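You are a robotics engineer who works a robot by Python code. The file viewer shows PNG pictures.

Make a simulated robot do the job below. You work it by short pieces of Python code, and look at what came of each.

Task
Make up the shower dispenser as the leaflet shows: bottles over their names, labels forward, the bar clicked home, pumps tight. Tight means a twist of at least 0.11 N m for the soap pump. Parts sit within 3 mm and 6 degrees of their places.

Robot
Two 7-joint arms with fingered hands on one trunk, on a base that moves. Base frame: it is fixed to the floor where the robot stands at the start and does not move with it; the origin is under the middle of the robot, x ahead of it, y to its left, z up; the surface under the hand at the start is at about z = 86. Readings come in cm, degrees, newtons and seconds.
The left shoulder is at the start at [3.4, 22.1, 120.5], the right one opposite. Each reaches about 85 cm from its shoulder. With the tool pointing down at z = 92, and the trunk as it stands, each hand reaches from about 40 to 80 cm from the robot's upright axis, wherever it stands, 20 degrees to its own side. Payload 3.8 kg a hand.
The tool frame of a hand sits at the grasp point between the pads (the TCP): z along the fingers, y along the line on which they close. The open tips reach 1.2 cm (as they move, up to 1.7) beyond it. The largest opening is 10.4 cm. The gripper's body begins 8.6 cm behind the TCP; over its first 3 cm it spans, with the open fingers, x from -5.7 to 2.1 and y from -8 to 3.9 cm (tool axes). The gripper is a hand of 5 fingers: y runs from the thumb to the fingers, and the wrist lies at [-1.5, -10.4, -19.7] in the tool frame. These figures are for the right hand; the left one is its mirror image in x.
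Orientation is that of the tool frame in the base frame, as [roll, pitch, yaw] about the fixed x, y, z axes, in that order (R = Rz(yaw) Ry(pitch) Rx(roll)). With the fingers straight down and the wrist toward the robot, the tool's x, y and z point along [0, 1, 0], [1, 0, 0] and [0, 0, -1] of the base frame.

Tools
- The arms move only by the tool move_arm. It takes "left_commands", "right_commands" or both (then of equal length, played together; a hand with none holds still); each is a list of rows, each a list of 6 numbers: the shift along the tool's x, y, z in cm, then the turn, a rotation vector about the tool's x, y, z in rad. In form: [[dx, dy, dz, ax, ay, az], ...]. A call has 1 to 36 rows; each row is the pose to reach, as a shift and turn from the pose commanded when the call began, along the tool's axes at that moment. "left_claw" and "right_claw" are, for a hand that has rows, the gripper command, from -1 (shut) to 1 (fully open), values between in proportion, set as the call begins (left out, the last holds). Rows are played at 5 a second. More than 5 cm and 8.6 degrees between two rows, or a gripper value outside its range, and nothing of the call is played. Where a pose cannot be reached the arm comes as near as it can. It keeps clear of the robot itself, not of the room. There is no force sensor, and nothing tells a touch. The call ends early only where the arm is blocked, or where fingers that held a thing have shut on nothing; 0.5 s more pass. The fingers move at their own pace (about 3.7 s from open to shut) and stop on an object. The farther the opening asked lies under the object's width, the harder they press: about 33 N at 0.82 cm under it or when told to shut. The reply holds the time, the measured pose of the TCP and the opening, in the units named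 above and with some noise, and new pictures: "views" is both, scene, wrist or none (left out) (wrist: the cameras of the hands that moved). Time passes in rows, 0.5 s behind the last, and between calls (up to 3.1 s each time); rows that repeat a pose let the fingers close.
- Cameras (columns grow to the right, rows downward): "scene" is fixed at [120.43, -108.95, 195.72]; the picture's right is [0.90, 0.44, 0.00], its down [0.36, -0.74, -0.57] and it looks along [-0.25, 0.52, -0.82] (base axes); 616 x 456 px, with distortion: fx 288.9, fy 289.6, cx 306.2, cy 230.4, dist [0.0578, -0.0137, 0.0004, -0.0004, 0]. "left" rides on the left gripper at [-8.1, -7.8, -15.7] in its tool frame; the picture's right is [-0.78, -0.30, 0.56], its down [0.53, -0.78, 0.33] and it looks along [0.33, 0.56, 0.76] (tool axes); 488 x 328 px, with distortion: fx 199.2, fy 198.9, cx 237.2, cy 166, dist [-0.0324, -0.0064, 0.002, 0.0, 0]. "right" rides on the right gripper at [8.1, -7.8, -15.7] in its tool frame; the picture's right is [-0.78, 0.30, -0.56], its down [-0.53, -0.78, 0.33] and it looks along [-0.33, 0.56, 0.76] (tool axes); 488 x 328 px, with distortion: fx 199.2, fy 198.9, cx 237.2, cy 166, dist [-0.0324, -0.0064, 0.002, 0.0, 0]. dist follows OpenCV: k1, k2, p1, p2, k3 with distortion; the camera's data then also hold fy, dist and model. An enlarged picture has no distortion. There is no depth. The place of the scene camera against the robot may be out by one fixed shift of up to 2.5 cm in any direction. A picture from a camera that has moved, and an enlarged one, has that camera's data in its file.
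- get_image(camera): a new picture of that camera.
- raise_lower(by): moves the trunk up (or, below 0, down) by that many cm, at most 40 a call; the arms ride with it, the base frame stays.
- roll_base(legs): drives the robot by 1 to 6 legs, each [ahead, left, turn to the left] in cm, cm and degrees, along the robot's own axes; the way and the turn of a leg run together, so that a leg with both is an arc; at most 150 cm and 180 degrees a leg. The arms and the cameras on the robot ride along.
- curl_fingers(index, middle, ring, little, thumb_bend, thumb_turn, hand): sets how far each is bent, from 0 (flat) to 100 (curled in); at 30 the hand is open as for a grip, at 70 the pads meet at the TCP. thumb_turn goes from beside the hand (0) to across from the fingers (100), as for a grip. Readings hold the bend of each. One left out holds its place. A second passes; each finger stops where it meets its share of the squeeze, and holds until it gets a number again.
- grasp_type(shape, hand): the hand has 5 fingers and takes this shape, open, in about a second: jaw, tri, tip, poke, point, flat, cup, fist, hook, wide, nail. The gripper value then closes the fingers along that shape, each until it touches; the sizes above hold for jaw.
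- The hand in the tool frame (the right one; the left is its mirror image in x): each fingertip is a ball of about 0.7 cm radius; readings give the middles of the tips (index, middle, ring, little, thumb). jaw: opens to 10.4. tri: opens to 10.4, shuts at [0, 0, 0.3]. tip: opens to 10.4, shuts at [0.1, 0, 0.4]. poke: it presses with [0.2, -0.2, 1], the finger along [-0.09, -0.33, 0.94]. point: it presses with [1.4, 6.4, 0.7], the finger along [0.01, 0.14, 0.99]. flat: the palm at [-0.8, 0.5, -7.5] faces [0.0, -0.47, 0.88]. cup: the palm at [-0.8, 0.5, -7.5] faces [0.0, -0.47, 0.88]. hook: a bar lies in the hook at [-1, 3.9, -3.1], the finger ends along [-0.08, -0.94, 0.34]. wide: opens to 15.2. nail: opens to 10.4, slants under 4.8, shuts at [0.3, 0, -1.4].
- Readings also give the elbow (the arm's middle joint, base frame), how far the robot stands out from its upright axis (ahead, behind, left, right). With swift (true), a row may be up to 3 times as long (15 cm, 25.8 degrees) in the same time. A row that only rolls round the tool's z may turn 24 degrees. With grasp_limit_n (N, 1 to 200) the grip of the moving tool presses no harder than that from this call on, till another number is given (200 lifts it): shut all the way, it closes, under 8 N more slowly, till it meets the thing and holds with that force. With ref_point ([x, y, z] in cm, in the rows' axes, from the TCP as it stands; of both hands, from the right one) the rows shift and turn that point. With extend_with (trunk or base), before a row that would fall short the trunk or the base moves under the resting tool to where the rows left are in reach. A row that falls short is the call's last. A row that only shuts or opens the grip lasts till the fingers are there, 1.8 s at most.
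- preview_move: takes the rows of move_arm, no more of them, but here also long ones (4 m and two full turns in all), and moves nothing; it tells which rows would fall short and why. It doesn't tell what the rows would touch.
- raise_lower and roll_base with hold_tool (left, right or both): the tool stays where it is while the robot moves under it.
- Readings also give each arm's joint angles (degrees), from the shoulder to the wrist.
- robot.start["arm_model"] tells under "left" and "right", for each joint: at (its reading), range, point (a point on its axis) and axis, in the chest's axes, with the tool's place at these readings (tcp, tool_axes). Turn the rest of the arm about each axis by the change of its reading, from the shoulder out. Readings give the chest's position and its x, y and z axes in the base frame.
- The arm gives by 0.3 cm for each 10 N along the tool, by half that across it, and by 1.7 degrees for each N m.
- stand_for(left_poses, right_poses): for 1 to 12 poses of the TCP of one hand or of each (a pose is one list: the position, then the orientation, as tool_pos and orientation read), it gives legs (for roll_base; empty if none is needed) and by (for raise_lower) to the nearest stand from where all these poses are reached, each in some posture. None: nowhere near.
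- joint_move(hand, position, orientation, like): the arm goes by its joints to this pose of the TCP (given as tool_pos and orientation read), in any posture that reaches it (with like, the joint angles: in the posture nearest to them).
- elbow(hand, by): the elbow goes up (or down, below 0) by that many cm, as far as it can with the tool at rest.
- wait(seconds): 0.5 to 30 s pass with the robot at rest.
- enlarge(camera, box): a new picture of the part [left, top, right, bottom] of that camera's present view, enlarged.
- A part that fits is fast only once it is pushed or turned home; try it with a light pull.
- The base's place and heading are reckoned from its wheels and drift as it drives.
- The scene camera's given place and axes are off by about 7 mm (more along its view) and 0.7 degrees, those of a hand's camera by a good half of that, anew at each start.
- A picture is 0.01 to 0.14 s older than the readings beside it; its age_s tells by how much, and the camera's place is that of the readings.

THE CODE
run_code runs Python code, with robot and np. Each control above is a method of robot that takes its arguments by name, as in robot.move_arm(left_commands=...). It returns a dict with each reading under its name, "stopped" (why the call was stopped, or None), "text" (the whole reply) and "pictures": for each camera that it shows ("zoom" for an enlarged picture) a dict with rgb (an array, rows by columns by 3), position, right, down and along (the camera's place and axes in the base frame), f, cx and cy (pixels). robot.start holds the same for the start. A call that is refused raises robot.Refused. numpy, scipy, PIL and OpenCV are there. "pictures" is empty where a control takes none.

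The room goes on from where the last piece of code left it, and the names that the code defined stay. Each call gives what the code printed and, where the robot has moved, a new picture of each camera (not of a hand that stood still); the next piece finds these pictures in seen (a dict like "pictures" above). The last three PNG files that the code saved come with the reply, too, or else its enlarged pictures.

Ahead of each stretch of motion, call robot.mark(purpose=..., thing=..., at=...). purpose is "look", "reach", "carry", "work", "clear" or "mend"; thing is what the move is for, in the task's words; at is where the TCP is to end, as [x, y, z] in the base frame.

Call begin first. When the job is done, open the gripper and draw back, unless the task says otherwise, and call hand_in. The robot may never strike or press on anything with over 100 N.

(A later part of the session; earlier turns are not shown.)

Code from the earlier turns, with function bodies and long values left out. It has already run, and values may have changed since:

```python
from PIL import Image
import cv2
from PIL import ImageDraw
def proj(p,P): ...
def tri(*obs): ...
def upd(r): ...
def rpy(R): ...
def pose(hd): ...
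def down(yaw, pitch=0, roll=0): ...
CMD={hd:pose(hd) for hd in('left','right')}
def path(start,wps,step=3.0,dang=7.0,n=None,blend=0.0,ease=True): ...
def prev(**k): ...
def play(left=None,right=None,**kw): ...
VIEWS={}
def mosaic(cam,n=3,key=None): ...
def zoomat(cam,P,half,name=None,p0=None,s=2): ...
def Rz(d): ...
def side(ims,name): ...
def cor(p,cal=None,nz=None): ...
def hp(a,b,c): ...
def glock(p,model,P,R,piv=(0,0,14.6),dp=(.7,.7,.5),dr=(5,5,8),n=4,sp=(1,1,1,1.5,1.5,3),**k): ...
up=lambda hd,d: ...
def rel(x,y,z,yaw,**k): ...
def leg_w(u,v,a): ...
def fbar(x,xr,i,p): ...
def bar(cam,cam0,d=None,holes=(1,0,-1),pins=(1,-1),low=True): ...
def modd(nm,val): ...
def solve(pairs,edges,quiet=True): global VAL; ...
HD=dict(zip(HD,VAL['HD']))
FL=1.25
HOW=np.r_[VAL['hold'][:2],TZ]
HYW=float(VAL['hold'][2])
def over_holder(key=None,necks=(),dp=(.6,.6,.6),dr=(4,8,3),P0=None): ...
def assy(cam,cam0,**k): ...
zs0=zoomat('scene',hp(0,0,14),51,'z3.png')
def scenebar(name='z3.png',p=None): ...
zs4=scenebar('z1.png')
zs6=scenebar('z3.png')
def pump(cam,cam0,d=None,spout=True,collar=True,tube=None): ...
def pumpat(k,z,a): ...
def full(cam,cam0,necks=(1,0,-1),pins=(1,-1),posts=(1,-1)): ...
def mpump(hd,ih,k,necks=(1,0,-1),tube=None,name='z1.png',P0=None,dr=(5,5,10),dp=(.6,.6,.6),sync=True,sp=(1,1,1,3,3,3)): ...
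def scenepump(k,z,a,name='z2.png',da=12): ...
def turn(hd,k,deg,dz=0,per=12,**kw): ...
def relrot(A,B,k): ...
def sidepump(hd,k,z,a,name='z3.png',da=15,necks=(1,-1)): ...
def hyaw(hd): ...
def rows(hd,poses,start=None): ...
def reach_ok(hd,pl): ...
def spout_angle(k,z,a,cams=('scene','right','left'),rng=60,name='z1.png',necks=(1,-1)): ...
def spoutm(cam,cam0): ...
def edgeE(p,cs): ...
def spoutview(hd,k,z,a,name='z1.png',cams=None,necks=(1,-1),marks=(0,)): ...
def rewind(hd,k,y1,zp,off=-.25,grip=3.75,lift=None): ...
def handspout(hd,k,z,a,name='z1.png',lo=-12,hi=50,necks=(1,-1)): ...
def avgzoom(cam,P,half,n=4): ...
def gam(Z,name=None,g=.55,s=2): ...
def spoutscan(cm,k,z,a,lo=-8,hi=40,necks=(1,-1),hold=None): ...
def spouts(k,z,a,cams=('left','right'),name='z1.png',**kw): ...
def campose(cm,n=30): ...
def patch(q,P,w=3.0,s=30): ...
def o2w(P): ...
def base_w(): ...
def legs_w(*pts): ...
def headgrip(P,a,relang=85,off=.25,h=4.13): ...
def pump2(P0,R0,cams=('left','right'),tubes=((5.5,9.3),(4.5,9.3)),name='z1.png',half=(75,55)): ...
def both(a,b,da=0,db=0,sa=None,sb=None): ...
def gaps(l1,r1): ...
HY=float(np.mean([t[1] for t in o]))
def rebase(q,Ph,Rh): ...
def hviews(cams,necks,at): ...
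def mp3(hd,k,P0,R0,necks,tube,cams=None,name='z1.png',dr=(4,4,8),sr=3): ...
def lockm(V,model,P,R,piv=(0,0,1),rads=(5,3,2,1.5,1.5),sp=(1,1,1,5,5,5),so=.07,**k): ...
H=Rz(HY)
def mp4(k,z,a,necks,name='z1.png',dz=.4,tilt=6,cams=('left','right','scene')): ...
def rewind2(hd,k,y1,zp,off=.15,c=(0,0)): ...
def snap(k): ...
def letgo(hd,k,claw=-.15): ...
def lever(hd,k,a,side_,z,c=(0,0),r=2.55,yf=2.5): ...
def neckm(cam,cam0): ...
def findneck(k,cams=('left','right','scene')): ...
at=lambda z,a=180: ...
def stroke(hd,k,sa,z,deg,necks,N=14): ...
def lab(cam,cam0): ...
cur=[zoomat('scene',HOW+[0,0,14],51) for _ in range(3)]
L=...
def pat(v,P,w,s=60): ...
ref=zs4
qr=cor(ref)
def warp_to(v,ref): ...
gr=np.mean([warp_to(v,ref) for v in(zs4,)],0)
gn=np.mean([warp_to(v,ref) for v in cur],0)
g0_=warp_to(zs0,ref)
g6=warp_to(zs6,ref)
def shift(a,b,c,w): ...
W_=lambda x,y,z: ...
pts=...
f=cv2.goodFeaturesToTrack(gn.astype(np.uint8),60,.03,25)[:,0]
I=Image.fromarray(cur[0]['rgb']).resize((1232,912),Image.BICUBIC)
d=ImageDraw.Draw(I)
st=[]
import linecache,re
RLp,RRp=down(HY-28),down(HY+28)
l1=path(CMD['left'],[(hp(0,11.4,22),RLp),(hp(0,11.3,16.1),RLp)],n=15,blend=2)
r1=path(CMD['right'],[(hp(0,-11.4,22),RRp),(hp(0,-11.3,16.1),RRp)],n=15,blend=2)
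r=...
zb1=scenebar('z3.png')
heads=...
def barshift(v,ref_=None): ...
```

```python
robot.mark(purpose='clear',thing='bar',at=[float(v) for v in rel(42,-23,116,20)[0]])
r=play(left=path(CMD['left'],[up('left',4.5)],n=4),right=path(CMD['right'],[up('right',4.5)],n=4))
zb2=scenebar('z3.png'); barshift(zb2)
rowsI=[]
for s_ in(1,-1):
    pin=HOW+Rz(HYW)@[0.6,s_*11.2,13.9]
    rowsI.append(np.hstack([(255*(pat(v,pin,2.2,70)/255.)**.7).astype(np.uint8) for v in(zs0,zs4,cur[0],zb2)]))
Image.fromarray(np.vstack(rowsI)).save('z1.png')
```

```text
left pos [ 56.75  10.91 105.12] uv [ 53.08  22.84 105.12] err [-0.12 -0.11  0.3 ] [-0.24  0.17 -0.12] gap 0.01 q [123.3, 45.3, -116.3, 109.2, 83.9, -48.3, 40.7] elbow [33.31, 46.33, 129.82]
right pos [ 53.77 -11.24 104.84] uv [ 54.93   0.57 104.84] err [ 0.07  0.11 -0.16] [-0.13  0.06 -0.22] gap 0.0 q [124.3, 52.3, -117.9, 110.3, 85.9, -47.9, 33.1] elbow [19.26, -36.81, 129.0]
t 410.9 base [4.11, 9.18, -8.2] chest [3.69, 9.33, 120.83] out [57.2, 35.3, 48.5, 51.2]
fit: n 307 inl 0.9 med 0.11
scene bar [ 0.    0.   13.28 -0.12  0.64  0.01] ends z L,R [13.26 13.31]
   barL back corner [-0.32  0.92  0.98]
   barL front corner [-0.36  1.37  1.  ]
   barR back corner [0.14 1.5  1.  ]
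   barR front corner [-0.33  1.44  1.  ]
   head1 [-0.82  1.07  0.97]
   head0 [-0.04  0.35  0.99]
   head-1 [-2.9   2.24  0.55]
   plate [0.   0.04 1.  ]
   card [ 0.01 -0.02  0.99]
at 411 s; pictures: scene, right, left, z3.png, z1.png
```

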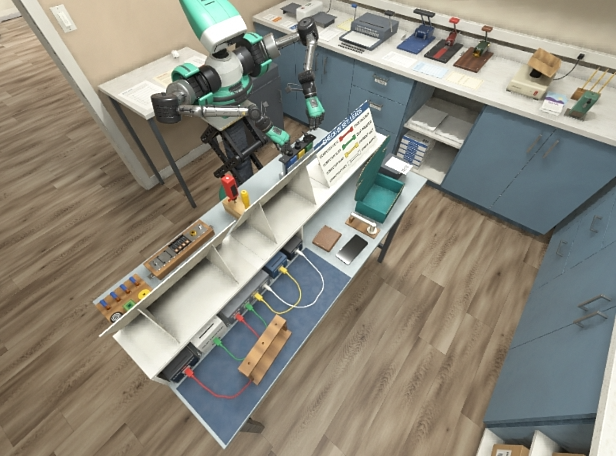

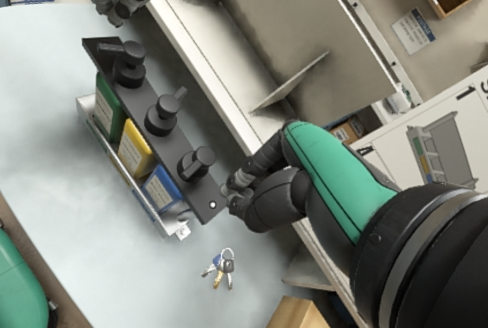

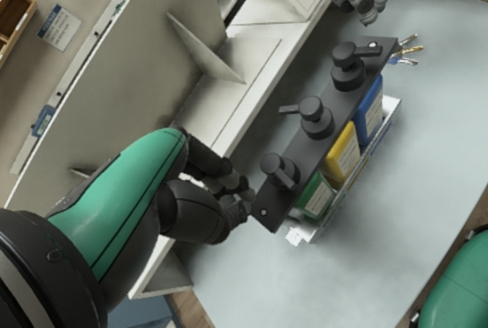

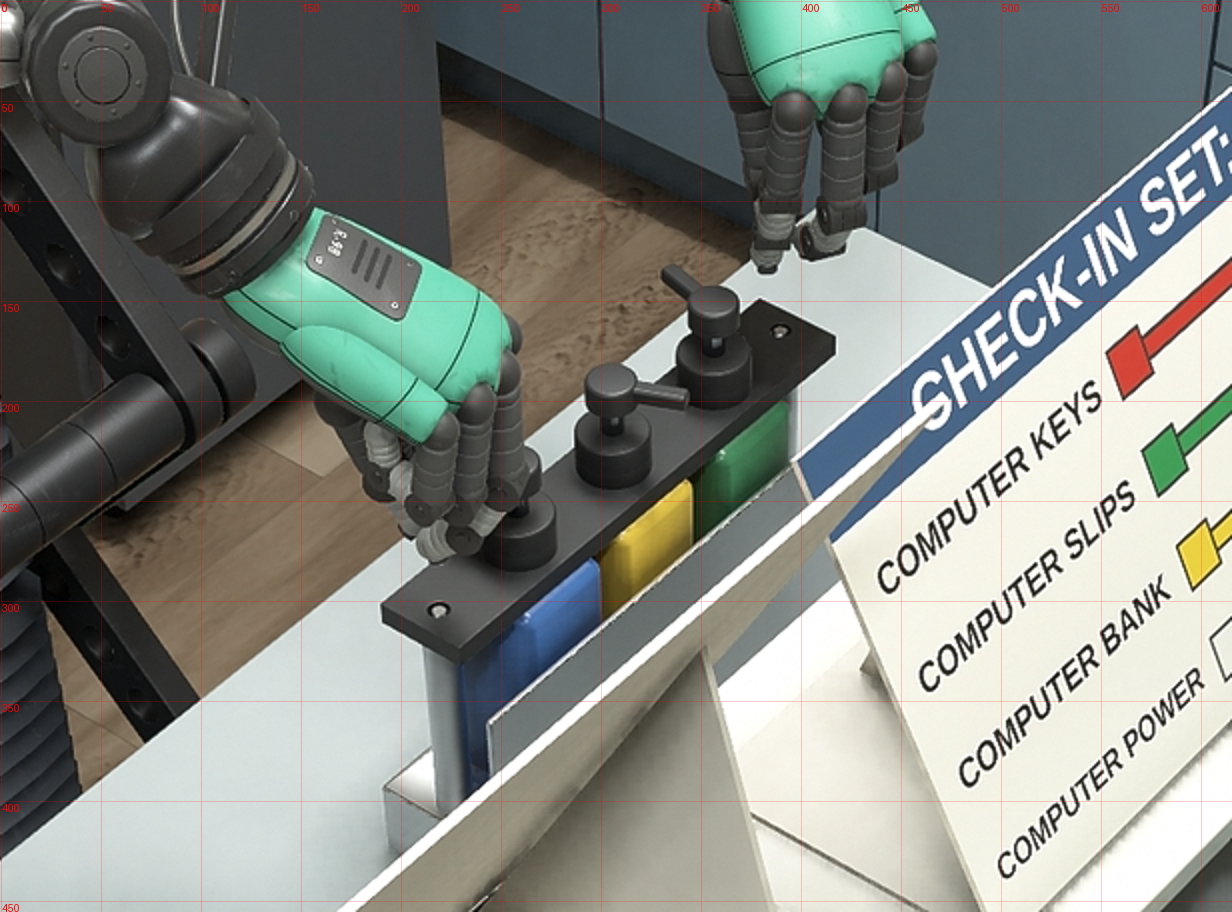

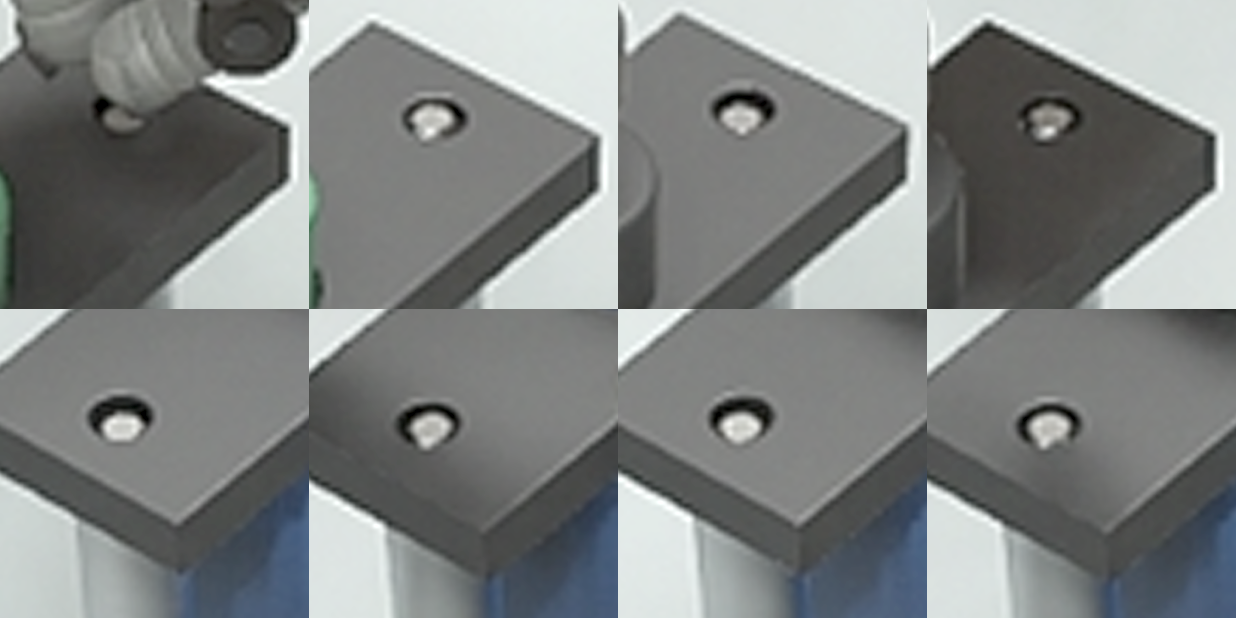

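```python
pL,pR=rel(43,20,114,-32),rel(43,-23,114,30)
l1=path(CMD['left'],[(CMD['left'][0]+H@[-1,1.5,3],RLp),pL],n=11,blend=1.5); r1=path(CMD['right'],[(CMD['right'][0]+H@[-1,-1.5,3],RRp),pR],n=11,blend=1.5)
if prev(left=l1,right=r1)['text'].startswith('every'):
    r=play(left=l1,right=r1,left_claw=.4,right_claw=.4)
zb3=scenebar('z3.png'); barshift(zb3)
def final():
    VW=hviews(('left','right','scene'),(),(0,0,15))
    for k,a in((1,165),(0,23),(-1,190)):
        o=hp(0,k*HD['pitch'],0); o0=[];o1=[];ys=[]; ob=[]; yb=[]
        for q in VW:
            P,R=glock(q,pump,*pumpat(k,14.15,HY+a),piv=(0,0,0),dp=(.3,.3,.1),dr=(1,1,4),sp=(.3,.3,.1,1,1,3),n=2); o0.append((q,proj(q,P+R@[0,0,.5])[0])); o1.append((q,proj(q,P+R@[0,0,4])[0])); ys.append(round(float(rpy(H.T@R)[2]%360),1))
        for q in VW[:2]:
            P,R=glock(q,lab,o+[0,0,FL-.1],H,piv=(0,0,1),dp=(.15,.15,.05),dr=(1,1,2),sp=(.2,.2,.05,1,1,3),n=2); ob.append((q,proj(q,P+R@[-2.5,0,7])[0])); yb.append(rpy(H.T@R))
        X0,_=tri(*o0); X1,_=tri(*o1); XB,_=tri(*ob); out.append('%d PUMP %s lean %s spout %s | LABEL off %s turn %s'%(k,H.T@(X0-o)-[0,0,.5],np.degrees(H.T@(X1-X0)/3.5)[:2],ys,H.T@(XB-o)-[-2.5,0,7+FL],np.mean(yb,0)))
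import io,contextlib
out=[]
with contextlib.redirect_stdout(io.StringIO()): final()
print('\n'.join(out))
side([zoomat(hd,hp(0,0,10),105)['rgb'] for hd in('left','right')],'z1.png')
```

```text
every row is in reach
left fingertips at the last pose, as now bent (base frame): [[49.1, 21.6, 113.7], [50.4, 23.2, 113.8], [50.6, 24.9, 120.2], [51.3, 25.8, 120.8], [49.0, 22.9, 114.0]]
right fingertips at the last pose, as now bent (base frame): [[43.1, -18.9, 113.6], [44.1, -20.6, 113.5], [43.8, -22.3, 120.0], [44.1, -23.3, 120.6], [42.9, -20.0, 113.9]]
left pos [ 49.5   22.67 114.24] uv [ 43.48  32.77 114.24] err [-0.02 -0.17  0.24] [ 0.22 -0.05  0.2 ] gap 7.13 q [136.9, 73.4, -110.7, 123.9, 98.6, -65.0, 19.8] elbow [22.99, 56.4, 127.32]
right pos [ 43.44 -19.7  113.72] uv [ 46.66  -9.91 113.72] err [ 0.05  0.02 -0.28] [ 0.22 -0.02 -0.2 ] gap 7.32 q [136.2, 79.0, -110.0, 123.6, 98.1, -67.2, 16.6] elbow [7.29, -41.68, 125.3]
t 413.8 base [4.11, 9.18, -8.2] chest [3.69, 9.33, 120.79] out [50.1, 35.3, 56.4, 57.2]
fit: n 320 inl 0.94 med 0.12
scene bar [ 0.01  0.   13.28 -0.08  0.6   0.01] ends z L,R [13.27 13.3 ]
   barL back corner [-0.27  1.24  1.  ]
   barL front corner [-0.32  1.23  1.  ]
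   barR back corner [0.12 1.59 1.  ]
   barR front corner [-0.32  1.49  1.  ]
   head1 [-1.    0.96  1.  ]
   head0 [0.11 0.34 1.  ]
   head-1 [-1.71  1.82  1.  ]
   plate [0.   0.04 1.  ]
   card [ 0.02 -0.01  0.99]
1 PUMP [ 0.07  0.09 14.15] lean [0.03 0.06] spout [165.2, 166.9, 164.8] | LABEL off [ 0.05  0.08 -0.08] turn [ 0.01  0.12 -0.01]
0 PUMP [-0.06 -0.05 14.16] lean [-0.17  0.03] spout [22.4, 25.2, 23.9] | LABEL off [-0.16 -0.04  0.07] turn [-0.09 -0.12  0.32]
-1 PUMP [ 0.07  0.06 14.15] lean [0.05 0.03] spout [190.4, 192.5, 190.8] | LABEL off [ 0.06  0.06 -0.08] turn [-0.01  0.11 -0.02]
at 414 s; pictures: scene, right, left, z3.png, z1.png
```

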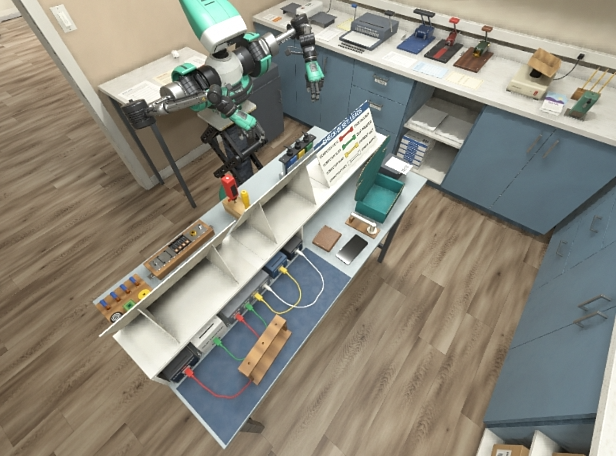

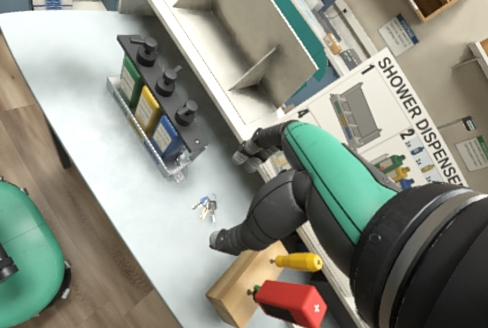

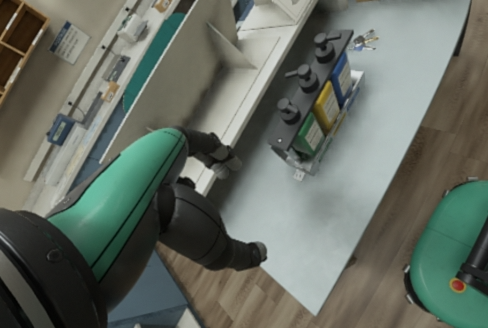

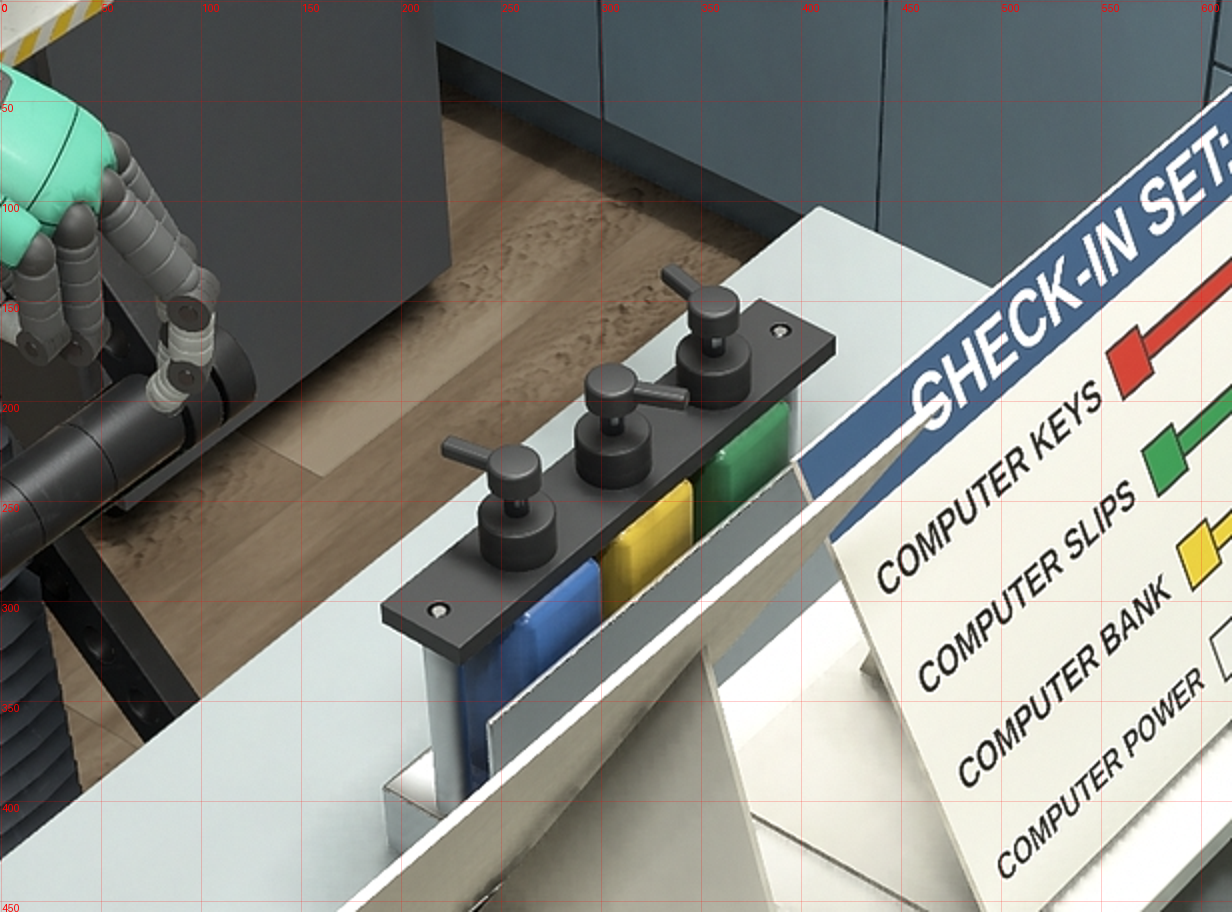

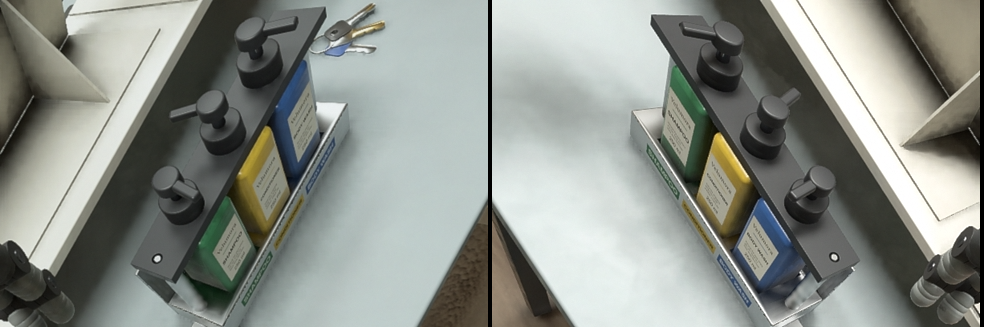

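```python
ga=np.mean([warp_to(zoomat('scene',HOW+[0,0,14],51),ref) for _ in range(5)],0)
upd(robot.wait(seconds=8))
gb=np.mean([warp_to(zoomat('scene',HOW+[0,0,14],51),ref) for _ in range(5)],0)
for nm,c,w in pts[:4]+heads: print(nm,np.round(shift(ga,gb,c,w),3).tolist())
SE=mosaic('scene',3); A0=VIEWS['S0']
a_,b_=[cv2.resize(t['rgb'],SE['rgb'].shape[1::-1],interpolation=cv2.INTER_AREA)[330:1430,340:1400] for t in(A0,SE)]
Image.fromarray(a_).save('start.png'); Image.fromarray(b_).save('end.png')
```

```text
barL back corner [-0.020999999716877937, -0.11400000005960464, 0.9990000128746033]
barL front corner [-0.09300000220537186, -0.10199999809265137, 0.9950000047683716]
barR back corner [0.05400000140070915, 0.13899999856948853, 0.9980000257492065]
barR front corner [-0.017000000923871994, 0.01600000075995922, 0.9990000128746033]
head1 [0.22599999606609344, 0.017000000923871994, 0.9940000176429749]
head0 [-0.03400000184774399, 0.014999999664723873, 0.996999979019165]
head-1 [0.2930000126361847, 0.008999999612569809, 0.9929999709129333]
plate [0.01600000075995922, 0.05700000002980232, 0.9980000257492065]
card [0.0020000000949949026, -0.008999999612569809, 0.9900000095367432]
at 422 s; pictures: scene, start.png, end.png
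```

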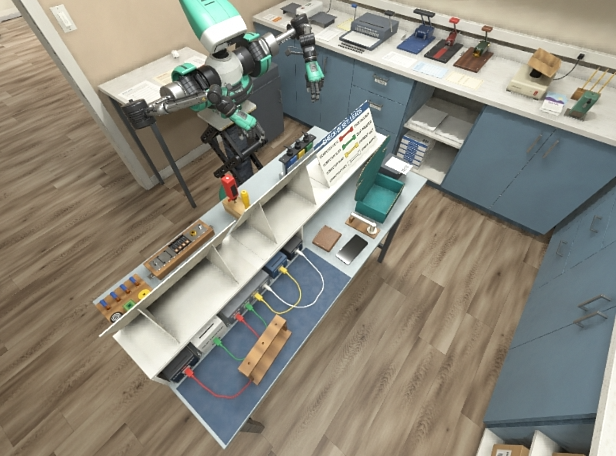

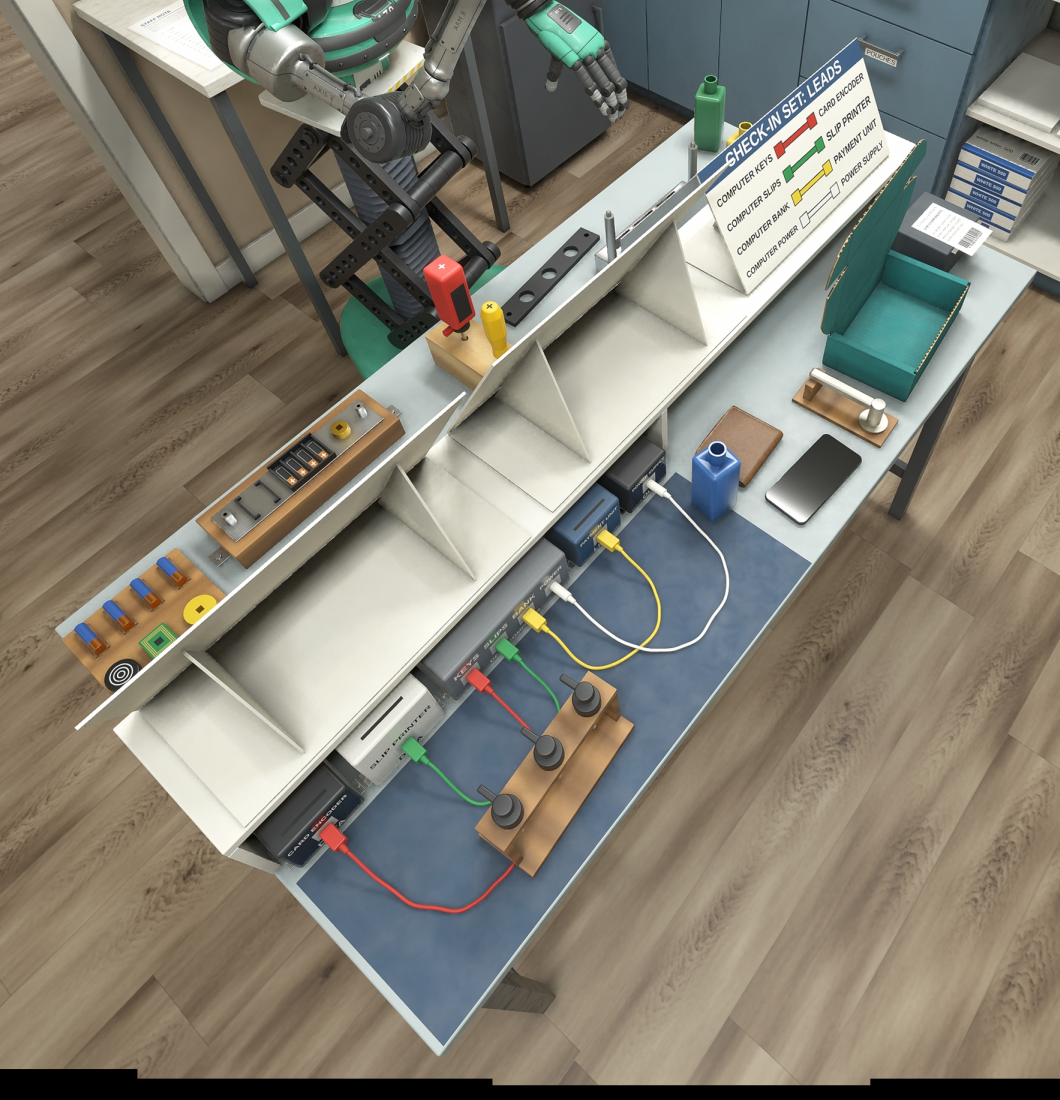

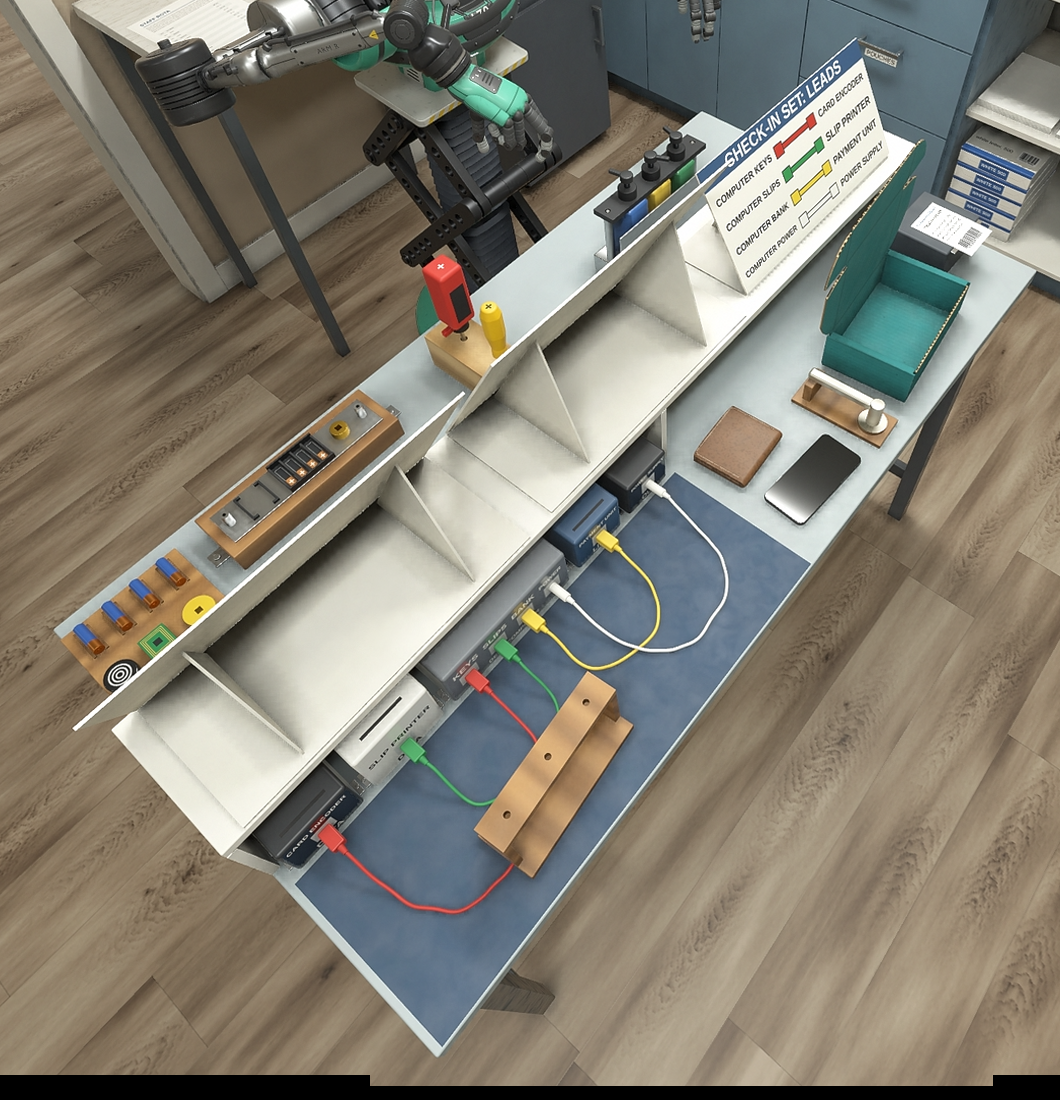

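Request:
hand_in()

```text
Handed in.
```

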